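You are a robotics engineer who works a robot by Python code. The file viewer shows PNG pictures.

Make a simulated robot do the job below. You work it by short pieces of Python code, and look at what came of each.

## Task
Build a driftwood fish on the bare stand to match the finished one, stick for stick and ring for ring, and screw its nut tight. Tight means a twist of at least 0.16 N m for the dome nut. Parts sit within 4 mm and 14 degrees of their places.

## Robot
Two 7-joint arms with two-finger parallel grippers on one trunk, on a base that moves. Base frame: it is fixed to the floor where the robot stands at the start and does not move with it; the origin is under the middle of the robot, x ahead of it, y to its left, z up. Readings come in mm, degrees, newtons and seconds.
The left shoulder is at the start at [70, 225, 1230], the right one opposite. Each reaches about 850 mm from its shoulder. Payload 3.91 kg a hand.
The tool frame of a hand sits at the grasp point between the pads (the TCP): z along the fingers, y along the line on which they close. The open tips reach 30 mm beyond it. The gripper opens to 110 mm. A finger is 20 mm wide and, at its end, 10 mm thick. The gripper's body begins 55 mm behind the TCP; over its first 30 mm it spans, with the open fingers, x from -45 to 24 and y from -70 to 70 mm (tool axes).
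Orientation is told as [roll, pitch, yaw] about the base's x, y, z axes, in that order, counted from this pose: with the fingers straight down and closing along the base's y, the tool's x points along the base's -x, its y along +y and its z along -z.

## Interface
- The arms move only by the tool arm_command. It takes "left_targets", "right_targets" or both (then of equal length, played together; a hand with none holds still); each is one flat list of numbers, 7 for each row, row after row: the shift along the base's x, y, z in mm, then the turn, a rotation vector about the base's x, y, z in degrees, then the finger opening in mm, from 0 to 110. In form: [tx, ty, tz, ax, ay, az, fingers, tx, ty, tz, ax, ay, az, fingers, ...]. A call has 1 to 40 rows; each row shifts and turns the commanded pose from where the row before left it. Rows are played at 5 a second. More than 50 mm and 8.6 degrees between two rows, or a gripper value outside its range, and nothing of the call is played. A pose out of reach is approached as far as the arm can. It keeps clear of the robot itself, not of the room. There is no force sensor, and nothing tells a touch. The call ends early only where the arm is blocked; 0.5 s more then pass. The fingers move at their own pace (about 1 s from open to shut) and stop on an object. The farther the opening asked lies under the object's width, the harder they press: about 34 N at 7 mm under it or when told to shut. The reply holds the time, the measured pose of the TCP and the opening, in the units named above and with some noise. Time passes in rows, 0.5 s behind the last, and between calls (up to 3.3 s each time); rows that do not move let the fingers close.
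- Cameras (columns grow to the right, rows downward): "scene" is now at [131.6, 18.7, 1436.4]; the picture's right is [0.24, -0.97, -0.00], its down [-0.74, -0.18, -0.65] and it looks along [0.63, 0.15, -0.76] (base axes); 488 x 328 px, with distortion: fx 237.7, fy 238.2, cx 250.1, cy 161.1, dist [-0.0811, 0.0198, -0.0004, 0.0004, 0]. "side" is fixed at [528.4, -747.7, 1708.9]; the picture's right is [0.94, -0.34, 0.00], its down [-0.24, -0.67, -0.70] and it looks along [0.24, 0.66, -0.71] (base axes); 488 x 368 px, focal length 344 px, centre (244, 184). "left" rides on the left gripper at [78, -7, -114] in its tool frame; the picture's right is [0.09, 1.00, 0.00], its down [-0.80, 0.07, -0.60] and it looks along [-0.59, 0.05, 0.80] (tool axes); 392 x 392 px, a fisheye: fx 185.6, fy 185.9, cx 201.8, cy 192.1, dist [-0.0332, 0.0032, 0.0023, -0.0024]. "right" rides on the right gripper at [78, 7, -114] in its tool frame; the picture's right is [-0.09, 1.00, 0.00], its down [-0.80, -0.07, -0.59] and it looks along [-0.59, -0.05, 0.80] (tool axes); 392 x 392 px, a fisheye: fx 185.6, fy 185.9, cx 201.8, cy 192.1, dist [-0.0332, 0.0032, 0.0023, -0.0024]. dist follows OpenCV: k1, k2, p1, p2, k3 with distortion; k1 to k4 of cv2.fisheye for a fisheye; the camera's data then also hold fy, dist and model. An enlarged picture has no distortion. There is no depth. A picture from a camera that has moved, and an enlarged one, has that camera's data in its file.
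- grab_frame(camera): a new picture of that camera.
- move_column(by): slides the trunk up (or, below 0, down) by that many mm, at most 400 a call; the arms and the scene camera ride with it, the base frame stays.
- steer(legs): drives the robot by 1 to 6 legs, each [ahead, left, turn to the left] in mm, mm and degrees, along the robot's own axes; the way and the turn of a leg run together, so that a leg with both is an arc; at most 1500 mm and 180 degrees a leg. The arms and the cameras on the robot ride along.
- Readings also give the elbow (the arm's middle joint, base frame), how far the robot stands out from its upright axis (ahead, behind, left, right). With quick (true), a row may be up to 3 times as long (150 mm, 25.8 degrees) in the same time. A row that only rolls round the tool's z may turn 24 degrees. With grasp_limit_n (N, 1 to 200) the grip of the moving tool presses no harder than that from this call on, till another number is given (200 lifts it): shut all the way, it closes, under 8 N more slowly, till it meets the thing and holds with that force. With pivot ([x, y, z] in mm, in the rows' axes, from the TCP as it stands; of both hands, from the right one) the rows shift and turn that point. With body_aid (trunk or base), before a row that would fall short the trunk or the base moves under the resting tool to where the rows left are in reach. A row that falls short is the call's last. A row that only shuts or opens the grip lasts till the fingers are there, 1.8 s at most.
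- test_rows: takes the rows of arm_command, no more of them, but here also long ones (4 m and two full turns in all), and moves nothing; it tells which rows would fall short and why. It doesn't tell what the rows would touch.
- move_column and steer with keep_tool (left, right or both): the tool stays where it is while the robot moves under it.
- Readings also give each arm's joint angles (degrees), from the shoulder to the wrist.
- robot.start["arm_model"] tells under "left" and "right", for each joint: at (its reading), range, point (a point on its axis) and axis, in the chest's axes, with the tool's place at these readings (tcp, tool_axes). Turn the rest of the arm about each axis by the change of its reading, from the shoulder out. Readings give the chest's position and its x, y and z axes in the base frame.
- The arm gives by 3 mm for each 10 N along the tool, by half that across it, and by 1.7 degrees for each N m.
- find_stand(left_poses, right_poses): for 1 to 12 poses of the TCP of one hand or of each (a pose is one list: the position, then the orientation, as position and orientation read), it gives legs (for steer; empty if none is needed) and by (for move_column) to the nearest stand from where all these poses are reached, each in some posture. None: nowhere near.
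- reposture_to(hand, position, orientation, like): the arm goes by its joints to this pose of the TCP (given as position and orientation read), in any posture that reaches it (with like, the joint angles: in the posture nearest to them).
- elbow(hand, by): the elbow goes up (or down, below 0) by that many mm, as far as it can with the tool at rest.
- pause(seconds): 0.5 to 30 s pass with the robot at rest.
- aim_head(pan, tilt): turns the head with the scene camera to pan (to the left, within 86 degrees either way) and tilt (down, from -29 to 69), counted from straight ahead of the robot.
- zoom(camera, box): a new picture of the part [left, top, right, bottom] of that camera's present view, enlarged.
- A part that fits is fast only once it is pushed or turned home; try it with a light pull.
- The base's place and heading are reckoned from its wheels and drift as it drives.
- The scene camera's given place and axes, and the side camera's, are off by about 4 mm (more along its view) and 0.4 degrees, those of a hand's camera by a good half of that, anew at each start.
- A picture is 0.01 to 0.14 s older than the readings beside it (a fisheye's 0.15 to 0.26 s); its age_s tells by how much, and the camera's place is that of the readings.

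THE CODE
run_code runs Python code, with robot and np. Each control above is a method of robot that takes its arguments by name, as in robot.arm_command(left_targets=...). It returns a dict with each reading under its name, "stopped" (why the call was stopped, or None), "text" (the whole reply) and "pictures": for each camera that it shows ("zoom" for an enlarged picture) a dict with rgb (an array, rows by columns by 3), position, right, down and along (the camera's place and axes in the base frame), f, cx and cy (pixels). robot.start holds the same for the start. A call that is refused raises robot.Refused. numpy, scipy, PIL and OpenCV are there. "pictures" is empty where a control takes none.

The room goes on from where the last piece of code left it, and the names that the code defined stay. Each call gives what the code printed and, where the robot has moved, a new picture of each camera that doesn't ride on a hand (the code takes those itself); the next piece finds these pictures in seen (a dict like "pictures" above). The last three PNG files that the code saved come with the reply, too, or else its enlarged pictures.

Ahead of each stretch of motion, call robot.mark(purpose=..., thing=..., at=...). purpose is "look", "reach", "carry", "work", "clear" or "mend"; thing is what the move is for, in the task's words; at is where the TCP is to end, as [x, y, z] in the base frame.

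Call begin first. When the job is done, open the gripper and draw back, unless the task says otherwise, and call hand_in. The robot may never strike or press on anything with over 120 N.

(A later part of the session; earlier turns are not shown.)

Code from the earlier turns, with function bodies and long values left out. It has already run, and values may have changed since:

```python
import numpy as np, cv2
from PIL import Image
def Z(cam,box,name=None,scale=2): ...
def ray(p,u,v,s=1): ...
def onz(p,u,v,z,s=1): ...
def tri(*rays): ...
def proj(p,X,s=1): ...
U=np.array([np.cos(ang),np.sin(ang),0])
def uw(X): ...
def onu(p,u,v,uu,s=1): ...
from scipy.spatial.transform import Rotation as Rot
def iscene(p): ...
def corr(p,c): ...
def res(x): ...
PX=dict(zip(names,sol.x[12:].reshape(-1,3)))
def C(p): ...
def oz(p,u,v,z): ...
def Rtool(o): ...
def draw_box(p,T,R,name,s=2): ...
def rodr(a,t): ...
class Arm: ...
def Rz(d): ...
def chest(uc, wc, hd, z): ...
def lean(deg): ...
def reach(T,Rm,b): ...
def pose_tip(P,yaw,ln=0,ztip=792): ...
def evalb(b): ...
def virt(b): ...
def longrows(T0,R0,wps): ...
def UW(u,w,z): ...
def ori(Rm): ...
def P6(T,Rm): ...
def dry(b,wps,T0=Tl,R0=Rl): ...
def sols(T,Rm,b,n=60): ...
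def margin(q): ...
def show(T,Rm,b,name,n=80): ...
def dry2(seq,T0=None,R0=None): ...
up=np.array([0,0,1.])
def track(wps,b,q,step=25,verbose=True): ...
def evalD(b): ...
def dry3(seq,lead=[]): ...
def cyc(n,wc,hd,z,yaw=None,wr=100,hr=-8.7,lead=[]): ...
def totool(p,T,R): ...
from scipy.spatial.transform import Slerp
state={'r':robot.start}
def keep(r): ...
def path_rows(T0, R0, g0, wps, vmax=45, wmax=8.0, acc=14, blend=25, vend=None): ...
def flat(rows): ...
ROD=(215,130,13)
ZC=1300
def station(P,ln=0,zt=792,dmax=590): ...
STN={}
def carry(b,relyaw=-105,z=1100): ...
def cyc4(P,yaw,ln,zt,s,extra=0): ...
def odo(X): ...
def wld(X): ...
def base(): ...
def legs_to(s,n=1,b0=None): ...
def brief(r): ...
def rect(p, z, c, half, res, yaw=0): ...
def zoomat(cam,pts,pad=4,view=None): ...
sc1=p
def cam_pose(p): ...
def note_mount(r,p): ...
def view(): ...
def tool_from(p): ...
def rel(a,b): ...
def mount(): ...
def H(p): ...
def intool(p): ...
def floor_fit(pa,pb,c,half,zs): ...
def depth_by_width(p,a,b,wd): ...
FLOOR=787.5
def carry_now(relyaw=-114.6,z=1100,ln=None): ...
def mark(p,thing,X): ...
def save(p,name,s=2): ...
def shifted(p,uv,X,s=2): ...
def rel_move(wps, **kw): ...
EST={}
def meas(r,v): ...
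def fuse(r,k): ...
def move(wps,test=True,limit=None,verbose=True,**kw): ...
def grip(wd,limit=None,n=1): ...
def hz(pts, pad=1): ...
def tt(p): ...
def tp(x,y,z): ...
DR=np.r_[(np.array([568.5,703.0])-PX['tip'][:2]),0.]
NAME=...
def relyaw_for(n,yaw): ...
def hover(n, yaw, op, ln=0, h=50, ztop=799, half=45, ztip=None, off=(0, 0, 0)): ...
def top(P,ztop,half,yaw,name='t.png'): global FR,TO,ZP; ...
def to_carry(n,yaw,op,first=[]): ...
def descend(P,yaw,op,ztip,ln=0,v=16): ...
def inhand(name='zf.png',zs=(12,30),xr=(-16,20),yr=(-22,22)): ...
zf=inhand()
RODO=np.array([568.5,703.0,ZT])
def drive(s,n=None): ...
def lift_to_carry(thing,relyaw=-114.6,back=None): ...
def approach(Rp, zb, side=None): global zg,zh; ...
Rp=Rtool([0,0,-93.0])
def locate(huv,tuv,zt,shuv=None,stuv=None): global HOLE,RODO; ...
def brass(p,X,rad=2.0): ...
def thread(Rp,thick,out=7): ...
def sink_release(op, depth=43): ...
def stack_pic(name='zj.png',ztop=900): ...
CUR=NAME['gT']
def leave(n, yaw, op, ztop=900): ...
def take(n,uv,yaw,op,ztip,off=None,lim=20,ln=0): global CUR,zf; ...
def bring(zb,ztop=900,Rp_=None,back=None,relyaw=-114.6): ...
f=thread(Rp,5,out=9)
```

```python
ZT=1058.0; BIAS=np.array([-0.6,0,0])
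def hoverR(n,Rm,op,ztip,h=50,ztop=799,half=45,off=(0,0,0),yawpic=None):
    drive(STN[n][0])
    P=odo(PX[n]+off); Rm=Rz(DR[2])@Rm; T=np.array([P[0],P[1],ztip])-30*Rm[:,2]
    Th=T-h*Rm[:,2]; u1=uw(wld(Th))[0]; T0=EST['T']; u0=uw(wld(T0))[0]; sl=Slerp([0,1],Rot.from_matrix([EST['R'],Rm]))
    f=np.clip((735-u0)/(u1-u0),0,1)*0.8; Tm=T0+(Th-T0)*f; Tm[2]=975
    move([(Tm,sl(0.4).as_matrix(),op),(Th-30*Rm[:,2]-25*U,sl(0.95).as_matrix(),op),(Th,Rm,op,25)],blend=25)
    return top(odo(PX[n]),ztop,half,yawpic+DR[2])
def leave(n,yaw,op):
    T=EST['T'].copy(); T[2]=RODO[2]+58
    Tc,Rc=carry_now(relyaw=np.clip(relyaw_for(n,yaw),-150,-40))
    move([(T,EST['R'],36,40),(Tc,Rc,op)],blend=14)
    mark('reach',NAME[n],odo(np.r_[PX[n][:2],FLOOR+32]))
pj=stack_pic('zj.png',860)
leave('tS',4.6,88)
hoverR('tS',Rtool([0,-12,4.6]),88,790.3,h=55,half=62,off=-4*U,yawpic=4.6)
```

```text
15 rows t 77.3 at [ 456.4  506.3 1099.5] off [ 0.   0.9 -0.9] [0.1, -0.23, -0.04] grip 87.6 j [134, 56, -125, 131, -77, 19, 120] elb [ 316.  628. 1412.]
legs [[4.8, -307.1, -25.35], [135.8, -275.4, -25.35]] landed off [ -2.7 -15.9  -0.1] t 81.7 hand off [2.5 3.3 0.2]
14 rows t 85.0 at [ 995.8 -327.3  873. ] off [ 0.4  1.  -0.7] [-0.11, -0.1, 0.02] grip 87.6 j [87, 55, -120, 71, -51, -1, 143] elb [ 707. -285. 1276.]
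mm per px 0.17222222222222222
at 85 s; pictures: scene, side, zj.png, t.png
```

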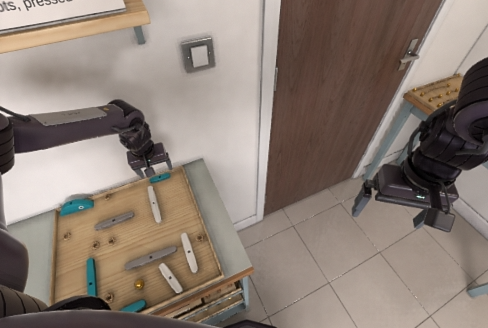

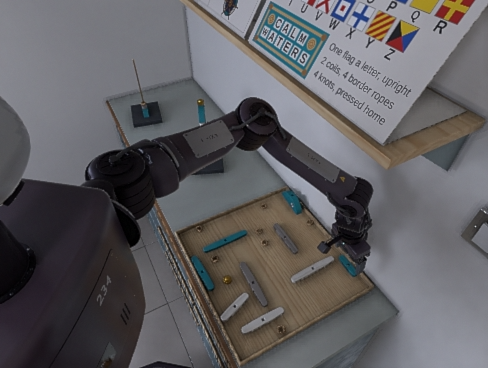

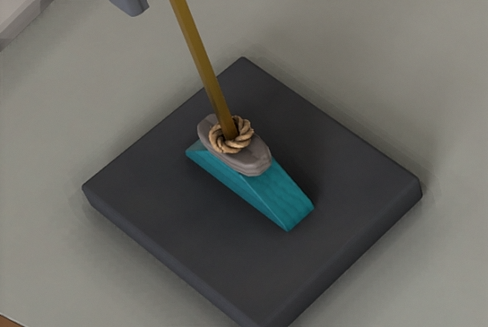

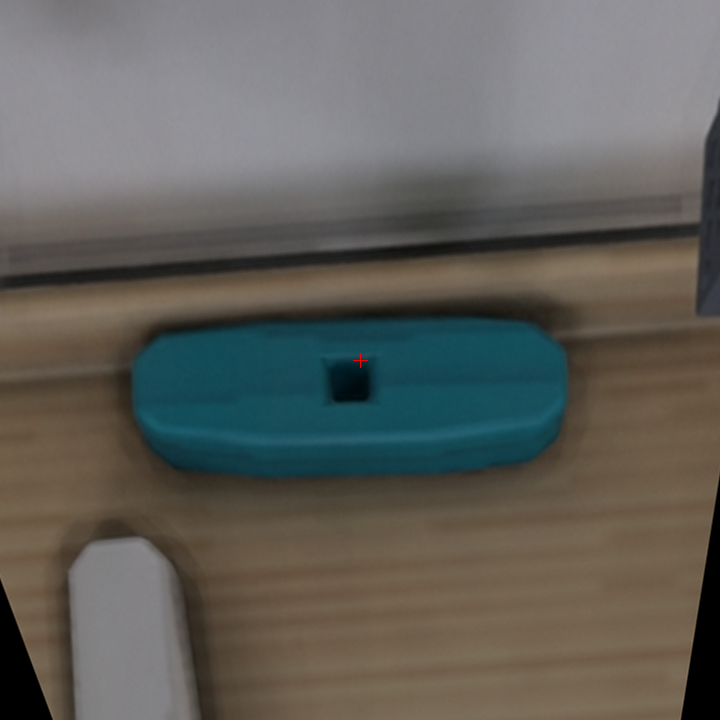

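```python
def descendR(P,Rm,op,ztip,v=16):
    T=np.array([P[0],P[1],ztip])-30*Rm[:,2]; d=(T-EST['T'])@Rm[:,2]
    move([(T-min(28,0.6*d)*Rm[:,2],Rm,op,20),(T,Rm,op,v)],blend=6)
n='tS'; Pg=TO(351,380); d=(Pg-odo(PX[n]))[:2]; DR[:2]+=d; CUR=NAME[n]; print(d,DR)
Rg=Rtool([0,-12,6.4])
descendR(TO(351,397),Rg,88,790.3,v=12)
grip(0,20)
zf=inhand(xr=(-20,20),yr=(-48,48))
```

```text
[-3.6  1.3] [-2.7  2.4  0. ]
5 rows t 86.8 at [1004.5 -325.   819.9] off [0.1 1.8 0.8] [-0.07, 0.15, -0.3] grip 87.6 j [79, 49, -120, 60, -45, 2, 144] elb [ 713. -318. 1249.]
grip 75.1 t 88.0 off [0.1 0.8 1.2]
at 88 s; pictures: scene, side, zf.png
```

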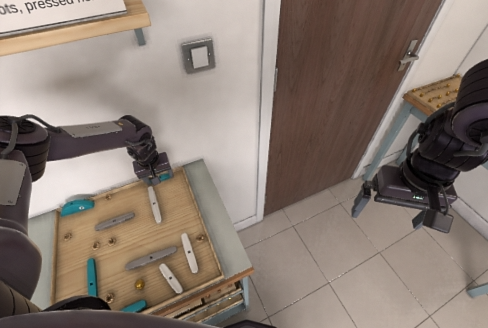

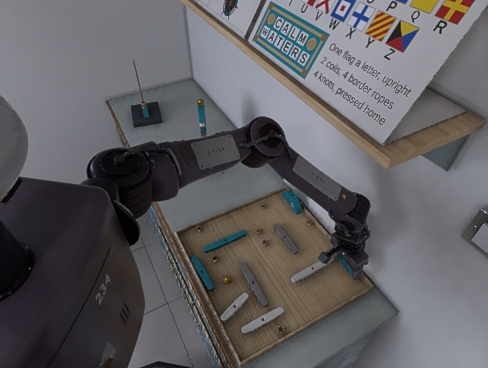

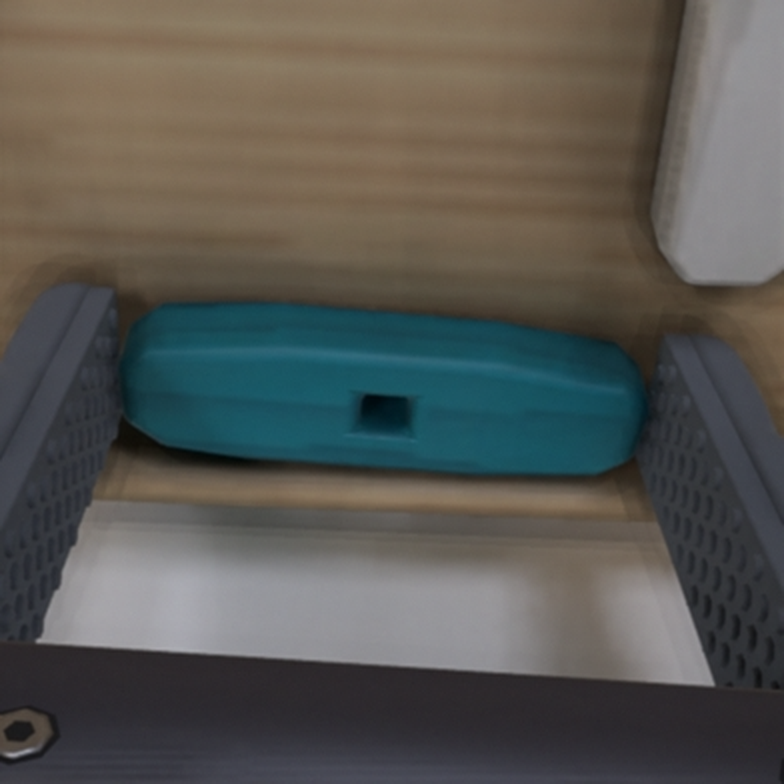

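```python
Xh=onz(zf,382,415,799,2); HT=zf['R'].T@(Xh-zf['T']); print('hole in tool',HT,'vs hover',Xh-Pg)
A=onz(zf,123,385,798,2);B=onz(zf,646,420,798,2); d=B-A; print('stick heading',np.degrees(np.arctan2(d[1],d[0])),np.linalg.norm(d))
Dm=np.diag([-1.,1,-1]); backL=lambda ln:Dm@Rot.from_euler('y',-ln,degrees=True).as_matrix()@Dm
RpL=Rtool([0,-12,-3.0])
lift_to_carry(CUR,-24.7,backL(12)); drive(ROD)
Tpre=RODO+(12+30)*up-RpL@HT
move([((EST['T']+Tpre)/2*[1,1,0]+[0,0,Tpre[2]+4],RpL,0),(Tpre,RpL,0)])
zg=hz([tp(x,y,z) for x in(-16,10) for y in(-22,22) for z in(15,30)]+[RODO+[dx,dy,0] for dx in(-12,12) for dy in(-14,14)]); save(zg,'zg.png')
zh=zoomat('side',[PX['tip']+[dx,0,dz] for dx in(-42,42) for dz in(-15,70)],pad=1); save(zh,'zh.png',2)
zi=zoomat('scene',[RODO+[dx,dy,dz] for dx in(-25,25) for dy in(-45,45) for dz in(-15,55)],pad=1); save(zi,'zi.png')
```

```text
hole in tool [-2.5 -0.7 22.2] vs hover [-2.1 -0.1  0. ]
stick heading 97.08612603635025 73.69725656451438
13 rows t 91.1 at [ 726.  -440.7 1100.4] off [0.  0.1 0.6] [-0.09, -0.23, 0.38] grip 75.1 j [122, 69, -110, 139, -80, 6, 135] elb [ 675. -213. 1364.]
legs [[-139.0, 284.0, 25.55], [-2.9, 316.2, 25.55]] landed off [-0.4  2.5  0.8] t 94.9 hand off [-1.  -1.3  1.4]
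8 rows t 97.3 at [ 560.1  701.6 1121. ] off [ 0.6 -0.2 -0.3] [0.25, 0.12, 0.14] grip 75.1 j [124, 58, -123, 91, -74, 16, 96] elb [ 315.  643. 1389.]
at 97 s; pictures: scene, side, zg.png, zh.png, zi.png
```

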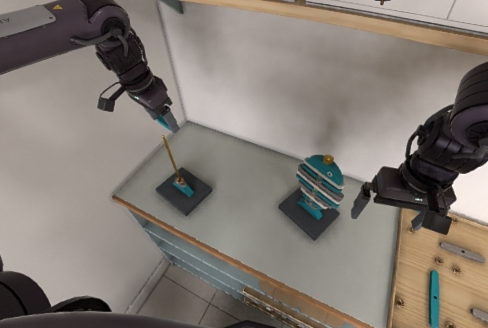

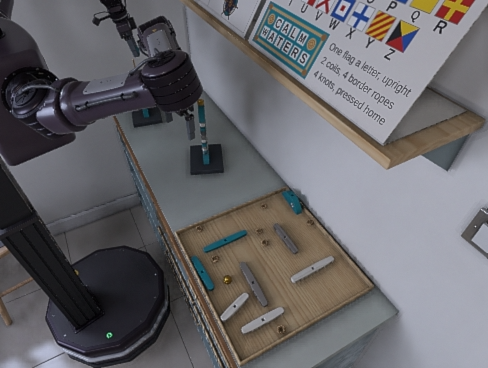

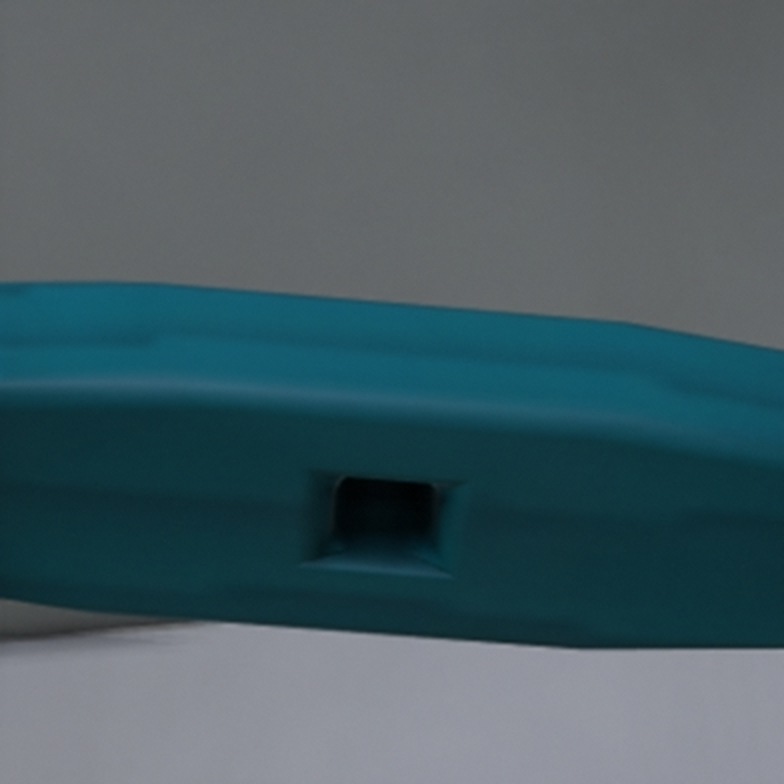

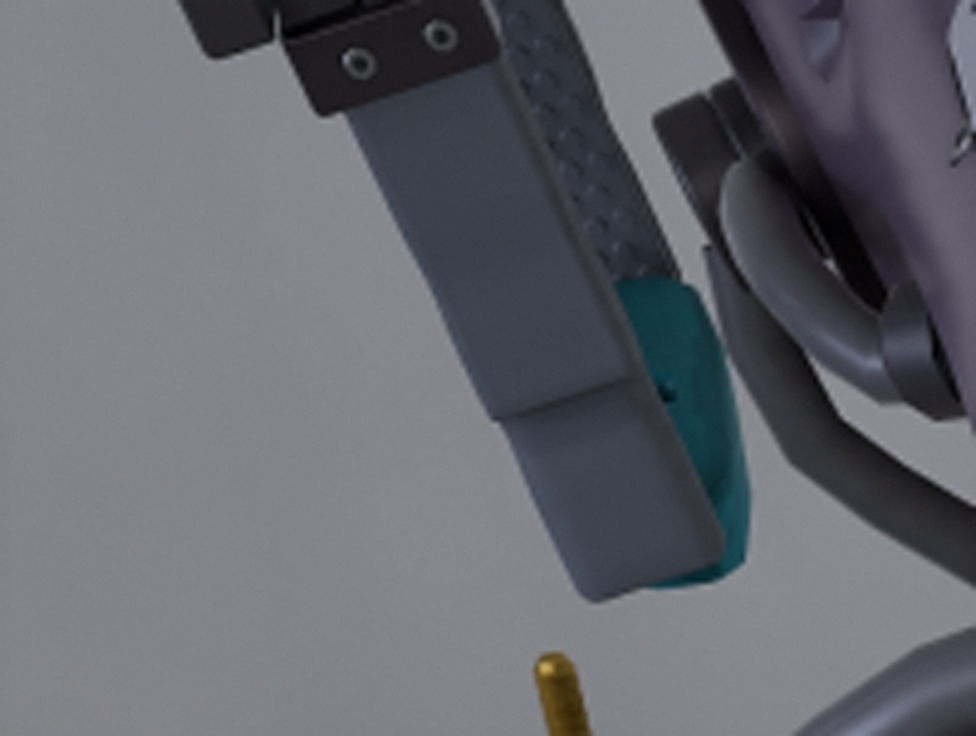

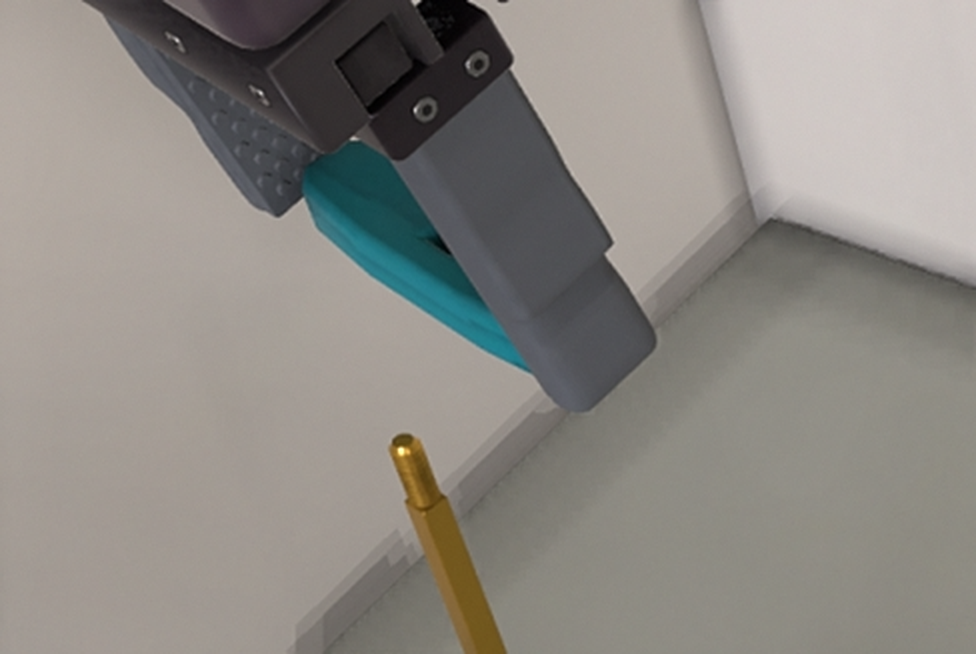

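```python
zg0=zg
zg=hz([tp(x,y,z) for x in(-16,10) for y in(-22,22) for z in(15,30)]+[RODO+[dx,dy,0] for dx in(-35,0) for dy in(-25,25)]); save(zg,'zg.png')
zk=hz([RODO*[1,1,0]+[dx,dy,800] for dx in(-95,75) for dy in(-105,105)]); save(zk,'zk.png')
```

```text
at 97 s; pictures: zg.png, zk.png
```

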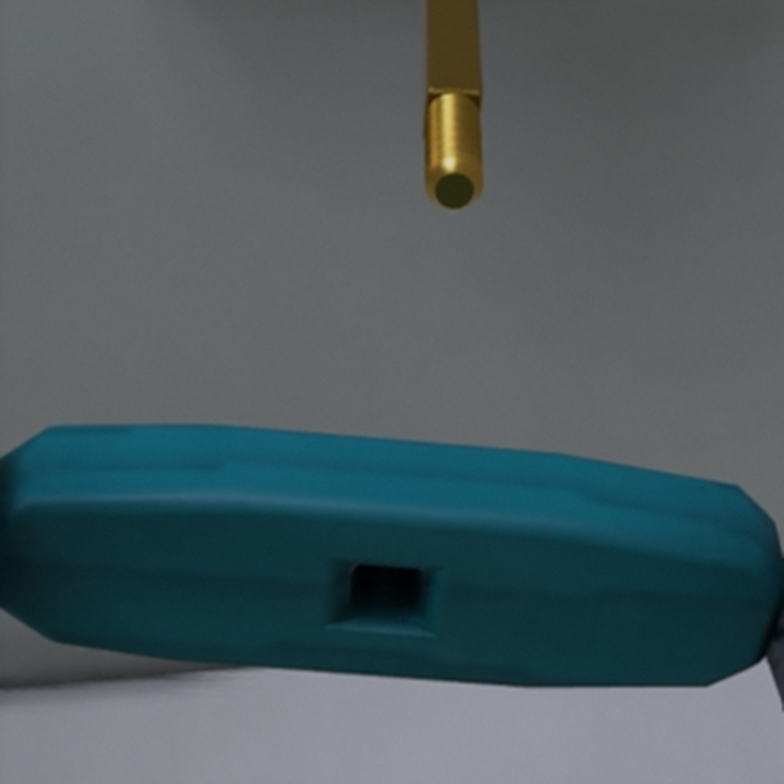

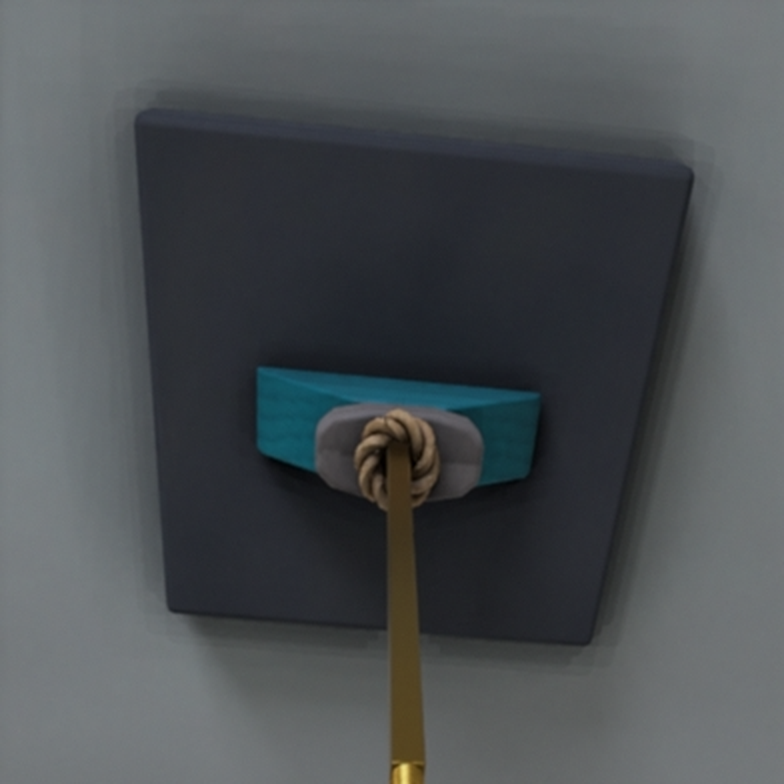

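```python
cs=[onz(zk,*a,800,2) for a in[(135,121),(693,177),(592,645),(167,611)]]; print(cs,np.mean(cs,0))
hd=lambda a,b:np.degrees(np.arctan2((b-a)[1],(b-a)[0]))
print(hd(cs[0],cs[1]),hd(cs[3],cs[2]),hd(cs[0],cs[3]),hd(cs[1],cs[2]))
old=RODO.copy()
HOLE=onz(tt(zg),386,599,22.2,2); Ph=zg['T']+zg['R']@HOLE
X1=onz(zg,454,190,ZT,2); q,e=shifted(C(zh),(650,399),Ph,2); X2,rs=tri(ray(q,552,660,2),ray(zg,454,190,2))
print(HOLE,X1,X2,rs,X1-old)
A=onz(zg0,302,569,Ph[2],2);B=onz(zg0,453,580,Ph[2],2);C_=onz(zg0,466,481,Ph[2],2);D_=onz(zg0,307,467,Ph[2],2); print('hole sides',np.linalg.norm(A-B),np.linalg.norm(B-C_),hd(A,B),hd(D_,C_))
```

```text
[array([482.8, 628.6, 800. ]), array([488.3, 787.4, 800. ]), array([615.4, 783.8, 800. ]), array([609.9, 623.7, 800. ])] [549.1 705.9 800. ]
87.99795906884809 88.04855595172302 -2.1806931661763564 -1.622613558236224
[-2.6 -0.4 22.2] [ 549.2  706.5 1058. ] [ 546.3  706.2 1063.2] [0.09, 0.09] [-17.5   5.9   0. ]
hole sides 10.26876012360518 8.890730900301946 87.14597946517712 86.18280211091988
at 97 s; pictures: none, as the robot has not moved
```

```python
Pf=zg['T']+zg['R']@np.array([0,-44.,29.5])
q,e=shifted(C(zh),(657,580),Pf,2); X2,rs=tri(ray(q,552,660,2),ray(zg,454,190,2)); print(X2,rs,'hole would show at',proj(q,Ph,2))
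Pf2=zg['T']+zg['R']@np.array([0,-45.,29.])
q2,e=shifted(zi,(622,380),Pf2,2); X3,rs=tri(ray(q2,403,439,2),ray(zg,454,190,2)); print(X3,rs,'hole would show at',proj(q2,Ph,2),proj(q2,Ph+[-4.5,5,0],2))
```

```text
[ 548.4  706.5 1060.9] [0.74, 0.74] hole would show at [626.3 390.7]
[ 546.2  706.2 1063.8] [0.15, 0.15] hole would show at [456.9 241.5] [419. 244.]
at 97 s; pictures: none, as the robot has not moved
```

```python
RODO=np.array([547.0,706.3,1061.5])
RpL=Rtool([0,-12,-2.2])
def thread(Rp,thick,out=7,bias=None):
    X=RODO+(BIAS if bias is None else bias); Tin=X-Rp@HOLE; Ta=Tin+(thick+5)*up
    d=(Ta-EST['T'])*[1,1,0]
    move([(Ta-0.12*d+7*up,Rp,0,18),(Ta+2*up,Rp,0,8),(Ta-4*up,Rp,0,6),(Tin-out*up,Rp,0,8)],blend=4)
    p=inhand(zs=(0,30)); f=brass(p,p['T']+p['R']@HOLE+(out-1)*up); print('brass',f); return f
f=thread(RpL,12,out=9,bias=np.zeros(3))
```

```text
7 rows t 99.2 at [ 540.1  706.4 1073.5] off [ 0.6 -1.8 -0.8] [0.15, 0.1, 0.22] grip 75.1 j [119, 63, -124, 95, -70, 11, 97] elb [ 300.  654. 1367.]
brass 0.7752675386444708
at 99 s; pictures: scene, side, zf.png
```

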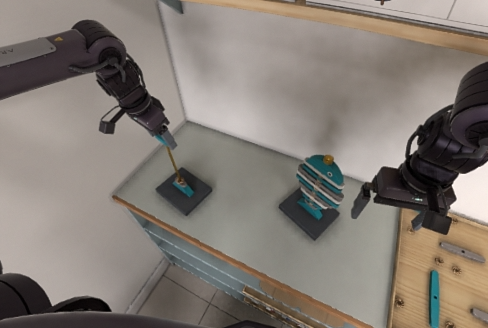

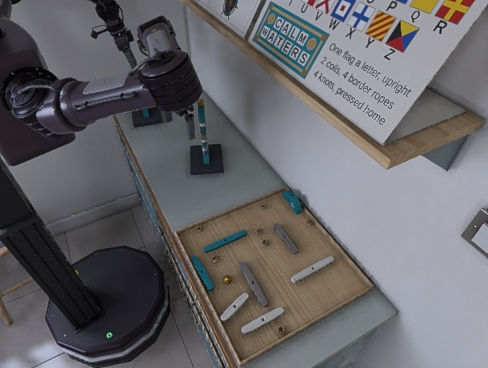

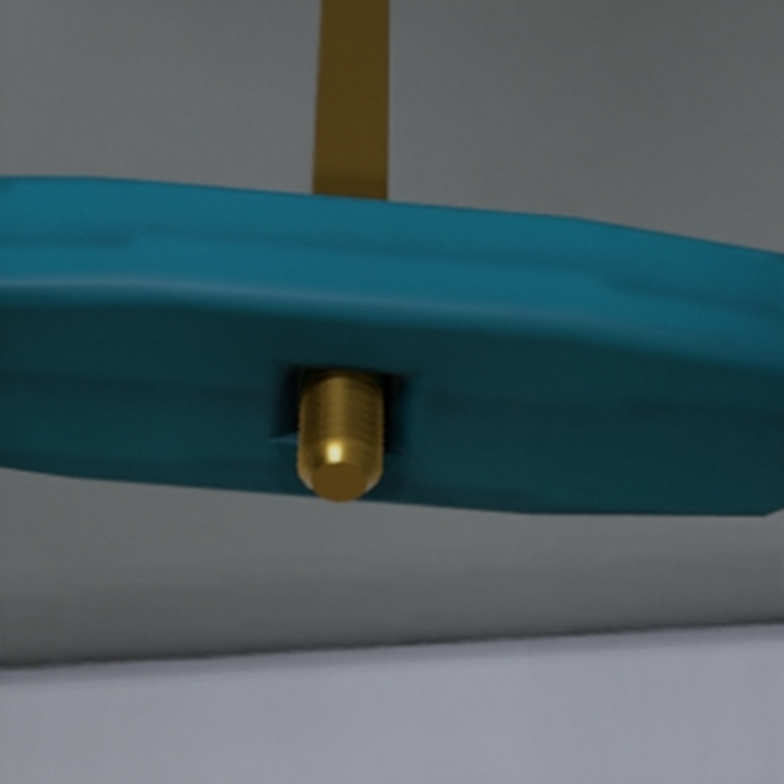

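```python
def set_drift(head,odoP,wP):
    DR[2]=head; DR[:2]=(np.array(odoP)-Rz(head)@wP)[:2]; print('DR',DR)
RODO=np.array([548.0,706.0,1059.0])
sink_release(88,depth=40)
set_drift(1.0,RODO,PX['tip']+[2,1,0])
pj=stack_pic('zj.png',870)
def leave(n,yaw,op,op0=None):
    T=EST['T'].copy(); T[2]=RODO[2]+58
    Tc,Rc=carry_now(relyaw=np.clip(relyaw_for(n,yaw),-150,-40))
    move([(T,EST['R'],op0 or 36,40),(Tc,Rc,op)],blend=14)
    mark('reach',NAME[n],odo(np.r_[PX[n][:2],FLOOR+32]))
# relocate on the tray with the scene camera
TC=UW(755,-340,0)
def feat(im):
    f=im.astype(np.float32); ch=(f[...,0]-f[...,2])/(f.sum(2)+30); g=cv2.GaussianBlur(ch,(0,0),2.0); return g
REF=rect(sc1,792,TC+[-1,-2.5,0],270,1.0,8.7)[0]
def reloc(apply=True):
    p=zoomat('scene',[odo(UW(a,b,790)) for a in(520,985) for b in(-90,-590)])
    im=rect(p,792,odo(TC),270,1.0,8.7+DR[2])[0]
    def woodmask(i):
        f=i.astype(float); dark=(f.max(2)<75); return cv2.dilate(dark.astype(np.uint8),np.ones((3,3)))>0
    def bigdark(i):
        d=cv2.morphologyEx((i.max(2)<95).astype(np.uint8),cv2.MORPH_OPEN,np.ones((9,9))); return cv2.dilate(d,np.ones((21,21)))>0
    ok=~bigdark(im); okr=~bigdark(REF); A=feat(REF); B=feat(im); A=A-cv2.GaussianBlur(A,(0,0),12); B=B-cv2.GaussianBlur(B,(0,0),12)
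    yy,xx=np.mgrid[:540,:540]; ring=(np.maximum(abs(xx-270),abs(yy-270))>205)&(np.maximum(abs(xx-270),abs(yy-270))<250)
    A=np.clip(A,-.03,.03)*okr*ring; B=np.clip(B,-.03,.03)*ok; best=None
    for a in np.arange(-2.4,2.41,0.2):
        M=cv2.getRotationMatrix2D((269.5,269.5),a,1); Ar=cv2.warpAffine(A.astype(np.float32),M,(540,540))
        c=cv2.matchTemplate(np.pad(B.astype(np.float32),35),Ar,cv2.TM_CCORR); _,mx,_,loc=cv2.minMaxLoc(c)
        if best is None or mx>best[0]: best=(mx,a,loc)
    mx,a,loc=best; sh=Rz(8.7+DR[2])@np.array([-(loc[1]-35),-(loc[0]-35),0.]); sc=mx/np.sqrt((A*A).sum()*((B*ring)**2).sum())
    print('reloc shift',sh,'turn',round(a,1),'score',round(sc,2))
    if apply and sc>0.35: set_drift(DR[2]+a,odo(TC)+sh,TC)
    return im
def hover(n,yaw,op,h=50,ztop=799,half=45,ztip=None,off=(0,0,0)):
    drive(STN[n][0]); reloc()
    P=odo(PX[n]+off); T,Rm=pose_tip(P,yaw+DR[2],0,FLOOR+2 if ztip is None else ztip)
    Th=T-h*Rm[:,2]; u1=uw(wld(Th))[0]; T0=EST['T']; u0=uw(wld(T0))[0]; sl=Slerp([0,1],Rot.from_matrix([EST['R'],Rm]))
    if u1>740:
        f=np.clip((735-u0)/(u1-u0),0,1)*0.8; Tm=T0+(Th-T0)*f; Tm[2]=975; wps=[(Tm,sl(0.55).as_matrix(),op),(Th,Rm,op)]
    else:
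        Tm=T0+(Th-T0)*0.85; Tm[2]=Th[2]+70; wps=[(Tm,sl(0.85).as_matrix(),op),(Th,Rm,op)]
    move(wps,blend=40)
    global HYAW; HYAW=yaw+DR[2]
    return top(odo(PX[n]),ztop,half,HYAW)
leave('rH',-128,36,op0=88)
hover('rH',-128,36,ztop=791.3,half=36)
```

```text
grip 88.4 t 101.3 off [ 2.  -1.5  0.7]
DR [-4.9 -5.9  1. ]
17 rows t 105.3 at [ 445.7  514.5 1100.4] off [ 0.2 -1.4  0.7] [-0.2, 0.51, -0.08] grip 35.8 j [133, 55, -125, 131, -77, 19, 45] elb [ 326.  632. 1421.]
legs [[19.2, -249.6, -34.8]] landed off [-0.4 -1.3  0.2] t 107.8 hand off [-0.3 -0.3  0.3]
reloc shift [1.  0.2 0. ] turn 0.0 score 0.74
DR [-4.  -5.7  1. ]
11 rows t 111.2 at [ 809.2 -104.4  868.7] off [ 0.8  1.  -1.4] [-0.09, -0.04, 0.12] grip 35.8 j [87, 8, -125, 59, -57, 15, 32] elb [ 655.  -14. 1278.]
mm per px 0.1
at 111 s; pictures: scene, side, zj.png, t.png
```

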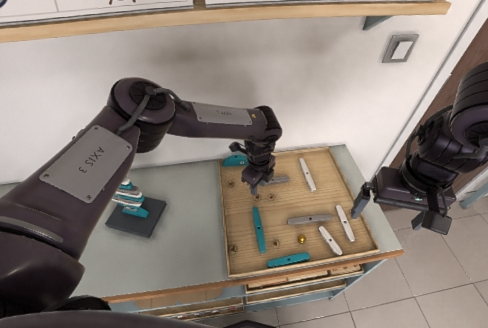

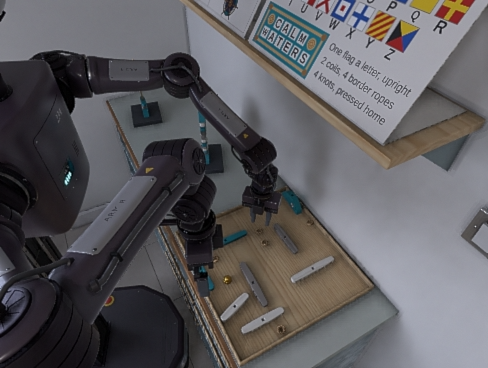

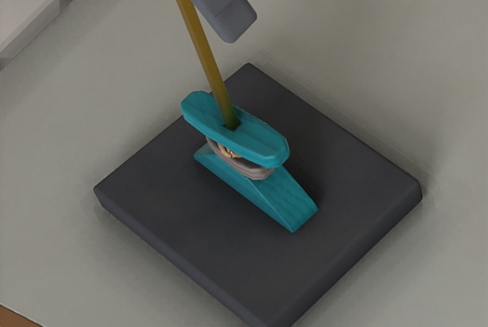

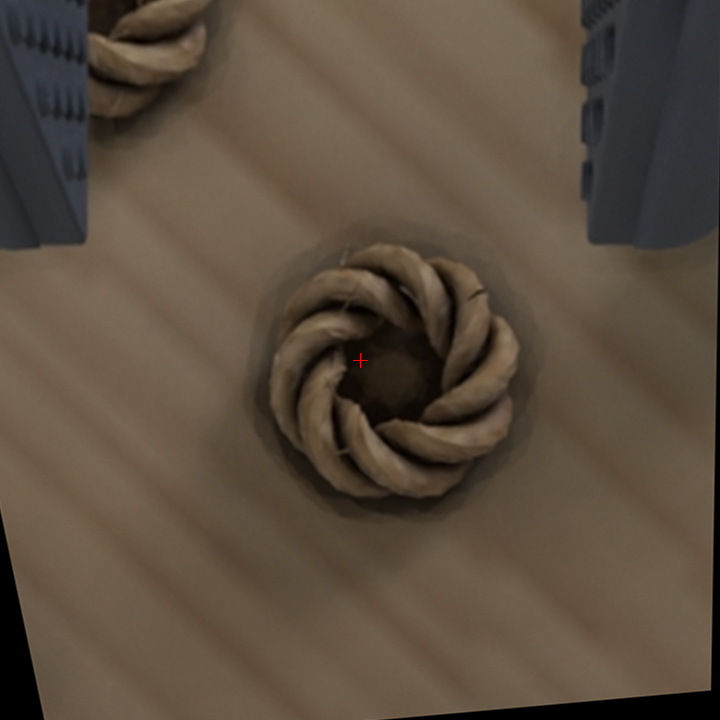

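```python
TIPW=PX['tip']+[2,1,0]
def take(n,uv,op,ztip,dyaw=0,off=None,lim=20):
    global zf,CUR
    Pg=TO(*uv); CUR=NAME[n]; print('off model',(Pg-odo(PX[n]))[:2])
    descend(Pg if off is None else TO(*off),HYAW+dyaw,op,ztip)
    w=grip(0,lim); zf=inhand(); return w
def approach(Rp,zb):
    global zg,zh
    Tpre=RODO+(zb+24)*up-33*Rp[:,1]
    move([((EST['T']+Tpre)/2*[1,1,0]+[0,0,max(Tpre[2],EST['T'][2])+4],Rp,0),(Tpre,Rp,0)])
    zg=hz([tp(x,y,z) for x in(-10,10) for y in(-13,13) for z in(15,30)]+[RODO+[dx,dy,0] for dx in(-16,16) for dy in(-18,18)]); save(zg,'zg.png')
    zh=zoomat('side',[PX['tip']+[dx,0,dz] for dx in(-66,18) for dz in(-15,60)],pad=1); save(zh,'zh.png',1)
def bring(zb,ztop=900):
    global RODO,Rp
    RODO=np.r_[odo(TIPW)[:2],ZT]; Rp=Rtool([0,0,-93+DR[2]])
    lift_to_carry(CUR); drive(ROD); approach(Rp,zb)
    b=zf['rgb']; a=zh['rgb']; o=np.zeros((392,a.shape[1]+b.shape[1],3),np.uint8); o[:a.shape[0],:a.shape[1]]=a; o[:,a.shape[1]:]=b
    Image.fromarray(o).save('zh.png'); import os; os.remove('zf.png')
w=take('rH',(394,370),36,788.3,lim=15)
if 21<w<26: bring(31)
```

```text
off model [-2.1  2.8]
4 rows t 112.4 at [ 806.5 -101.8  818.5] off [-0.6  1.2  0.7] [-0.05, 0.0, 0.09] grip 35.8 j [81, 5, -127, 52, -53, 14, 30] elb [ 647.  -25. 1241.]
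grip 24.7 t 113.5 off [0.4 0.5 0.7]
12 rows t 117.1 at [ 639.2   64.1 1100.9] off [0.4 0.4 1.5] [0.11, 0.13, -0.09] grip 24.7 j [131, 56, -122, 130, -78, 18, 45] elb [ 590.  243. 1411.]
legs [[-22.2, 244.0, 34.8]] landed off [ 3.5  2.2 -0.5] t 119.7 hand off [-5.4  2.7 -0.2]
8 rows t 121.8 at [ 516.2  707.2 1112.3] off [ 0.3 -0.2 -1.2] [0.26, 0.01, 0.03] grip 24.7 j [130, 52, -135, 88, -78, 23, 5] elb [ 342.  625. 1417.]
at 122 s; pictures: scene, side, zg.png, zh.png
```

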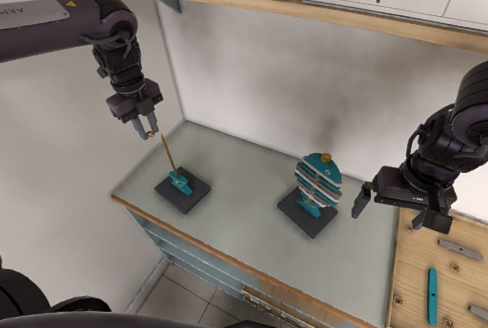

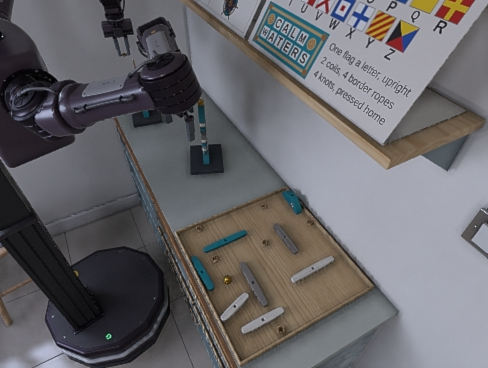

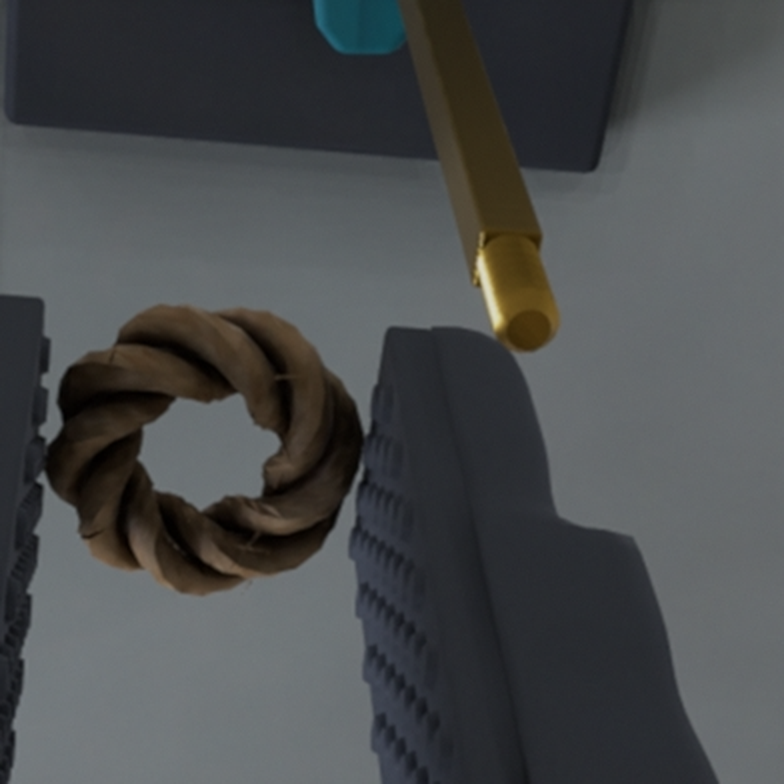

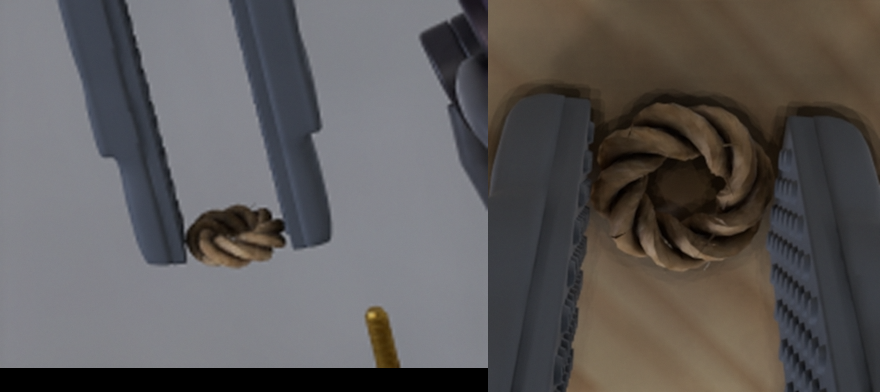

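```python
def station(P,dmax=590):
    T,Rm=pose_tip(P,0,0,790); wr=T-190*Rm[:,2]; best=None
    for hd in range(-36,14,1):
        for wc in range(-520,131,10):
            c,R=chest(220,wc,hd,ZC); d=R.T@(wr-c)-[65,225,0]; az=np.degrees(np.arctan2(d[1],d[0]))
            if np.linalg.norm(d)<=dmax and -22<=az<=10:
                cost=np.hypot(wc-130,7*(hd-13))
                if best is None or cost<best[0]: best=(cost,(220,wc,hd),round(az),round(np.linalg.norm(d)))
    return best[1:]
for n in['wS','gM','tL','wL','gL','tM','wM','rA','rC','rE','rF','rG','nut']: STN[n]=station(PX[n])
print({n:STN[n][0] for n in STN})
def put(huv,tuv,zt,shuv,stuv,ring,ztop):
    locate(huv,tuv,zt,shuv,stuv)
    f=thread(Rp,5,out=9) if ring else thread(Rp,12,out=8)
    if f<0.5: raise RuntimeError('tip not seen')
    sink_release(36); set_drift(DR[2],RODO,TIPW)
    p=stack_pic('zj.png',ztop); b=np.array(Image.open('zf.png').resize((392,392))); a=p['rgb']
    o=np.zeros((392,a.shape[1]+392,3),np.uint8); o[:a.shape[0],:a.shape[1]]=a; o[:,a.shape[1]:]=b
    Image.fromarray(o).save('zj.png'); import os; os.remove('zf.png')
put((206,451),(529,330),27.2,(235,236),(376,312),True,880)
leave('wS',-152.8,38)
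hover('wS',-152.8,38,half=60)
```

```text
{'tail': (225, -340, -32), 'head': (225, -200, -32), 'tS': (225, -480, -38), 'rB': (225, -300, -38), 'gT': (220, -50, -20), 'wS': (220, -280, -36), 'gM': (220, -180, -34), 'tL': (220, -60, -27), 'wL': (220, -320, -36), 'gL': (220, -110, -36), 'tM': (220, -190, -36), 'wM': (220, -270, -36), 'rA': (220, -80, -30), 'rC': (220, -130, -25), 'rD': (220, -50, -23), 'rE': (220, -90, -20), 'rF': (220, -100, -34), 'rG': (220, -260, -36), 'rH': (220, -110, -22), 'nut': (220, -170, -36)}
by side [ 545.5  706.6 1059.9] [0.52, 0.52]
hole [-0.7 -0.1 27.2] tip by height [ 545.3  705.7 1058. ] moved [-3.6 -0.   1. ]
6 rows t 123.4 at [ 544.9  706.6 1077.1] off [-0.1 -0.8 -0.3] [-0.17, -0.16, 0.1] grip 24.7 j [123, 47, -136, 83, -72, 24, 7] elb [ 370.  613. 1405.]
brass 0.8347205707491082
grip 36.4 t 125.4 off [1.7 1.2 0.4]
DR [-7.6 -5.8  1. ]
11 rows t 128.2 at [ 447.2  508.7 1100.8] off [-0.  -0.4  1.3] [0.08, 0.04, -0.33] grip 38.2 j [131, 55, -123, 130, -78, 19, 34] elb [ 326.  630. 1416.]
legs [[-2.6, -207.0, -24.25], [82.6, -189.8, -24.25]] landed off [ -1.4 -11.9   0.9] t 131.0 hand off [-0.7 -8.8  1.2]
reloc shift [-0.6 -2.1  0. ] turn 0.2 score 0.78
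DR [ -8.9 -10.7   1.2]
9 rows t 133.2 at [ 649.1 -327.4  867.8] off [ 0.4  6.  -2.9] [-0.23, -0.02, 0.08] grip 38.2 j [92, 25, -127, 107, -55, -8, 42] elb [ 697. -212. 1301.]
mm per px 0.16666666666666666
at 133 s; pictures: scene, side, zj.png, t.png
```

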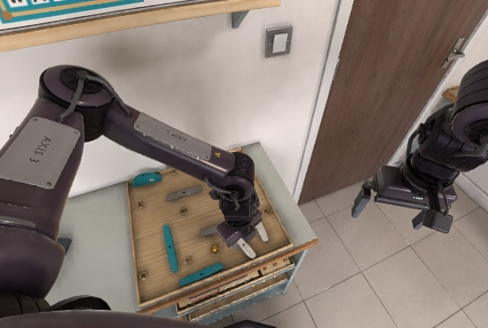

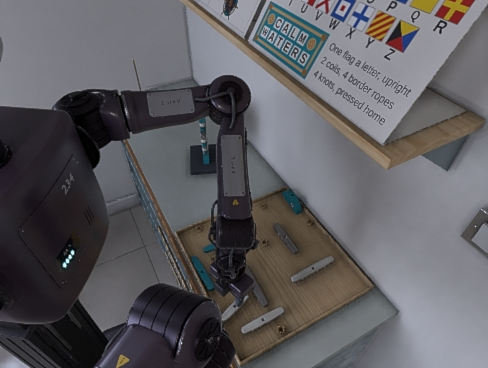

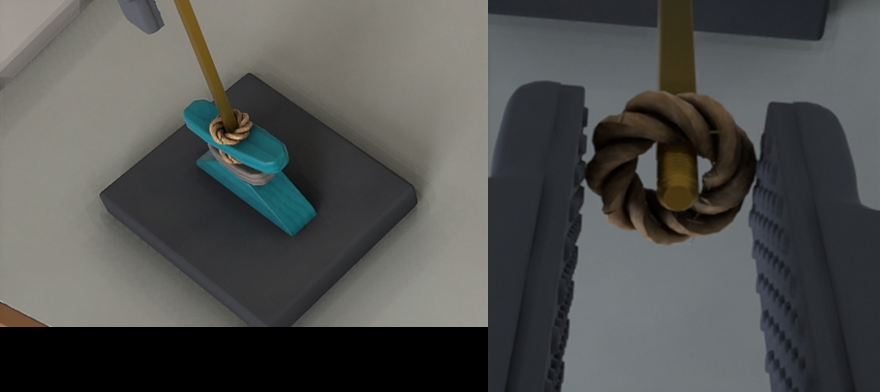

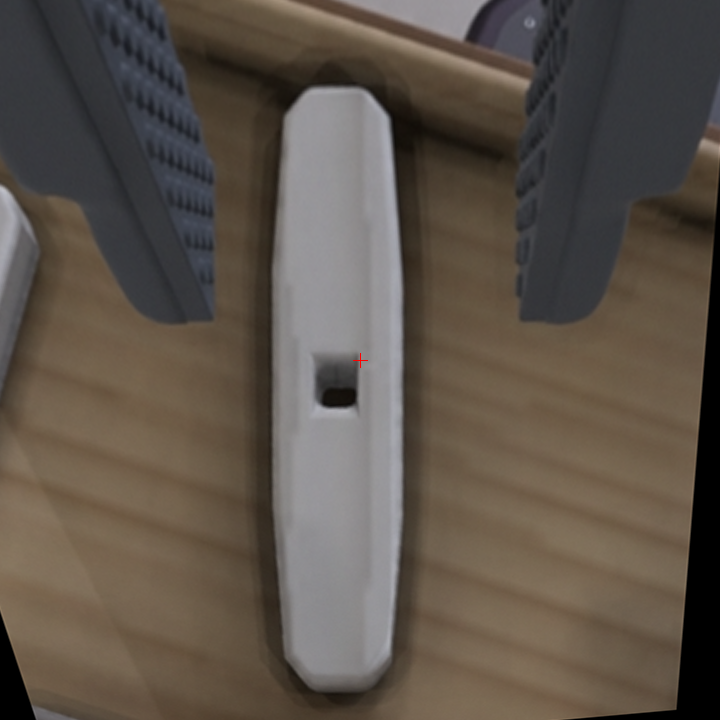

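```python
w=take('wS',(337,384),38,789.5)
if 20<w<24: bring(32.5)
```

```text
off model [ 5.3 -1.5]
4 rows t 134.4 at [ 654.2 -332.3  820.1] off [-0.1  0.6  2.1] [-0.2, 0.02, 0.11] grip 38.2 j [84, 24, -125, 98, -53, -11, 37] elb [ 690. -217. 1258.]
grip 21.6 t 135.9 off [0.1 0.2 0.8]
10 rows t 138.3 at [ 686.7 -212.4 1099.5] off [ 1.5 -1.1 -0.8] [-0.11, 0.24, 0.05] grip 21.6 j [132, 56, -124, 130, -77, 18, 45] elb [ 657.  -30. 1417.]
legs [[-84.2, 192.6, 24.15], [2.0, 210.2, 24.15]] landed off [-6.   0.9  0.1] t 141.8 hand off [ 4.2  1.3 -0.7]
8 rows t 144.0 at [ 509.5  703.9 1113. ] off [ 1.6 -0.3 -2.5] [0.15, 0.07, -0.03] grip 21.6 j [128, 51, -133, 87, -80, 23, 4] elb [ 340.  624. 1415.]
at 144 s; pictures: scene, side, zg.png, zh.png
```

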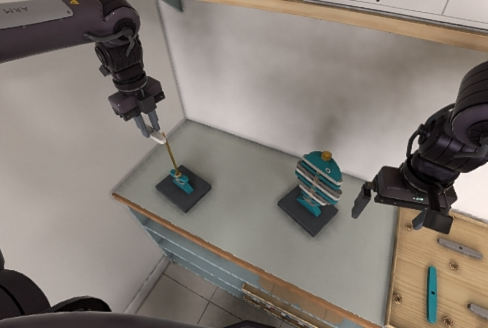

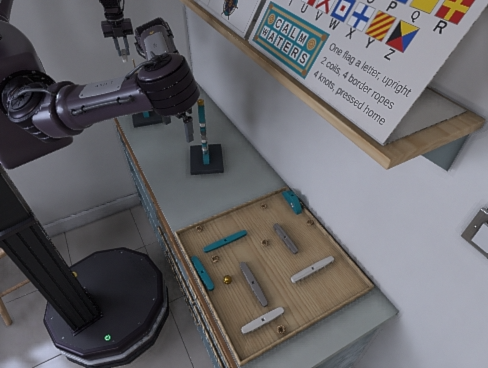

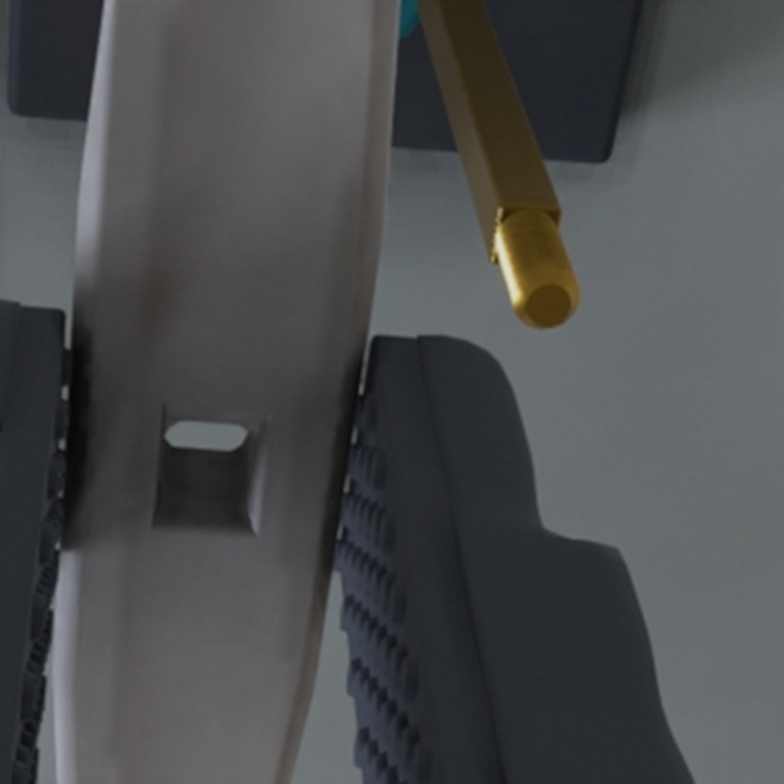

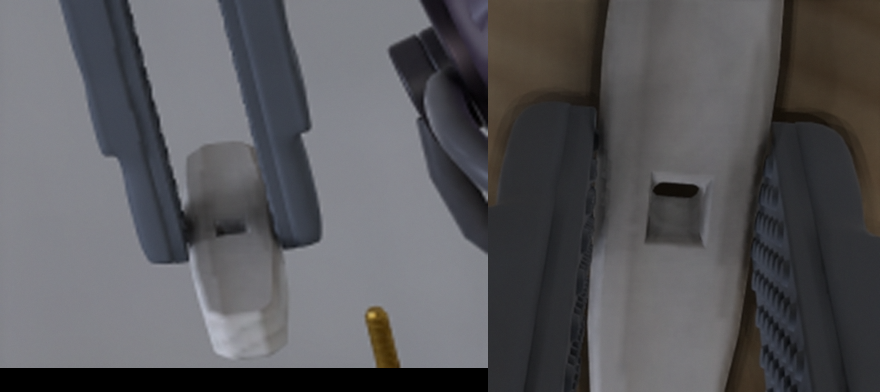

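```python
ZT=1059.0
def locate(huv,tuv,zt,shuv,stuv):
    global RODO,HOLE
    z0=zt
    for it in range(3):
        HOLE=onz(tt(zg),*huv,zt,2); Ph=zg['T']+zg['R']@HOLE
        q,e=shifted(C(zh),shuv,Ph,1); X2,rs=tri(ray(q,*stuv,1),ray(zg,*tuv,2))
        if it==0: zt=zt+0.7*(X2[2]-ZT); print('first z',X2[2])
    print('hole',HOLE,'tip',X2,rs,'moved',X2-RODO); RODO=X2.copy()
BIAS=np.array([-0.3,0,0])
put((206,470),(549,305),20.4,(231,228),(376,312),False,890)
leave('rC',-131,36)
hover('rC',-131,36,ztop=791.3,half=36)
```

```text
first z 1064.4596342338807
hole [ 0.3 -0.4 24.2] tip [ 539.1  706.6 1060.5] [0.31, 0.31] moved [-2.4  3.5  2.5]
7 rows t 145.8 at [ 539.6  705.6 1079.3] off [ 1.4 -2.   8.3] [0.38, -0.14, 0.14] grip 21.4 j [122, 45, -133, 80, -74, 24, 5] elb [ 375.  609. 1406.]
brass 0.0
Traceback (most recent call last):
  File "code60", line 12, in <module>
    put((206,470),(549,305),20.4,(231,228),(376,312),False,890)
    ~~~^^^^^^^^^^^^^^^^^^^^^^^^^^^^^^^^^^^^^^^^^^^^^^^^^^^^^^^^
  File "code58", line 16, in put
    if f<0.5: raise RuntimeError('tip not seen')
              ^^^^^^^^^^^^^^^^^^^^^^^^^^^^^^^^^^
RuntimeError: tip not seen
at 146 s; pictures: scene, side, zf.png
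```

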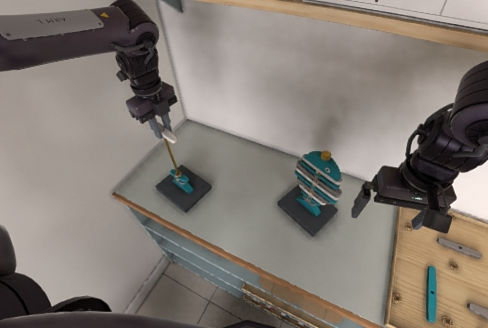

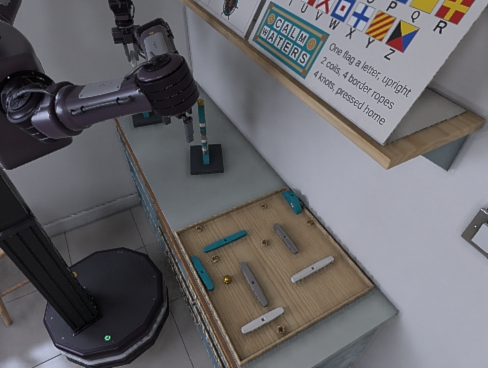

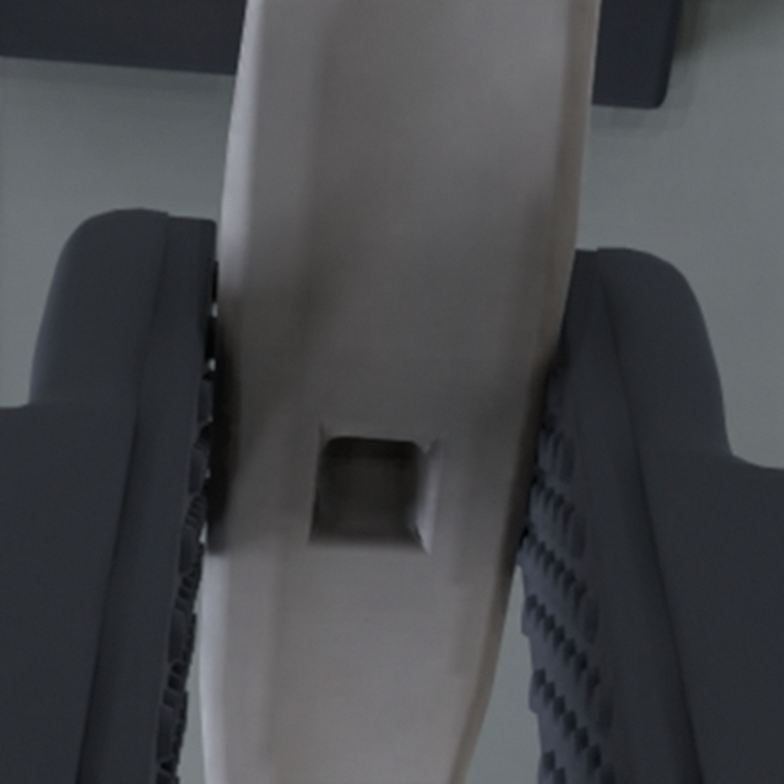

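```python
print(state['r']['left_position'],state['r']['left_orientation'],tool_from(EST['v'])[0])
zh2=zoomat('side',[PX['tip']+[dx,0,dz] for dx in(-42,42) for dz in(-30,55)],pad=1); save(zh2,'zh.png',2)
zi2=zoomat('scene',[RODO+[dx,dy,dz] for dx in(-25,25) for dy in(-55,55) for dz in(-25,45)],pad=1); save(zi2,'zi.png')
save(zh,'zh0.png',2)
```

```text
[541.4, 704.2, 1084.8] [0.1, 0.4, -91.7] [ 539.7  704.3 1085.3]
at 146 s; pictures: zh.png, zi.png, zh0.png
```

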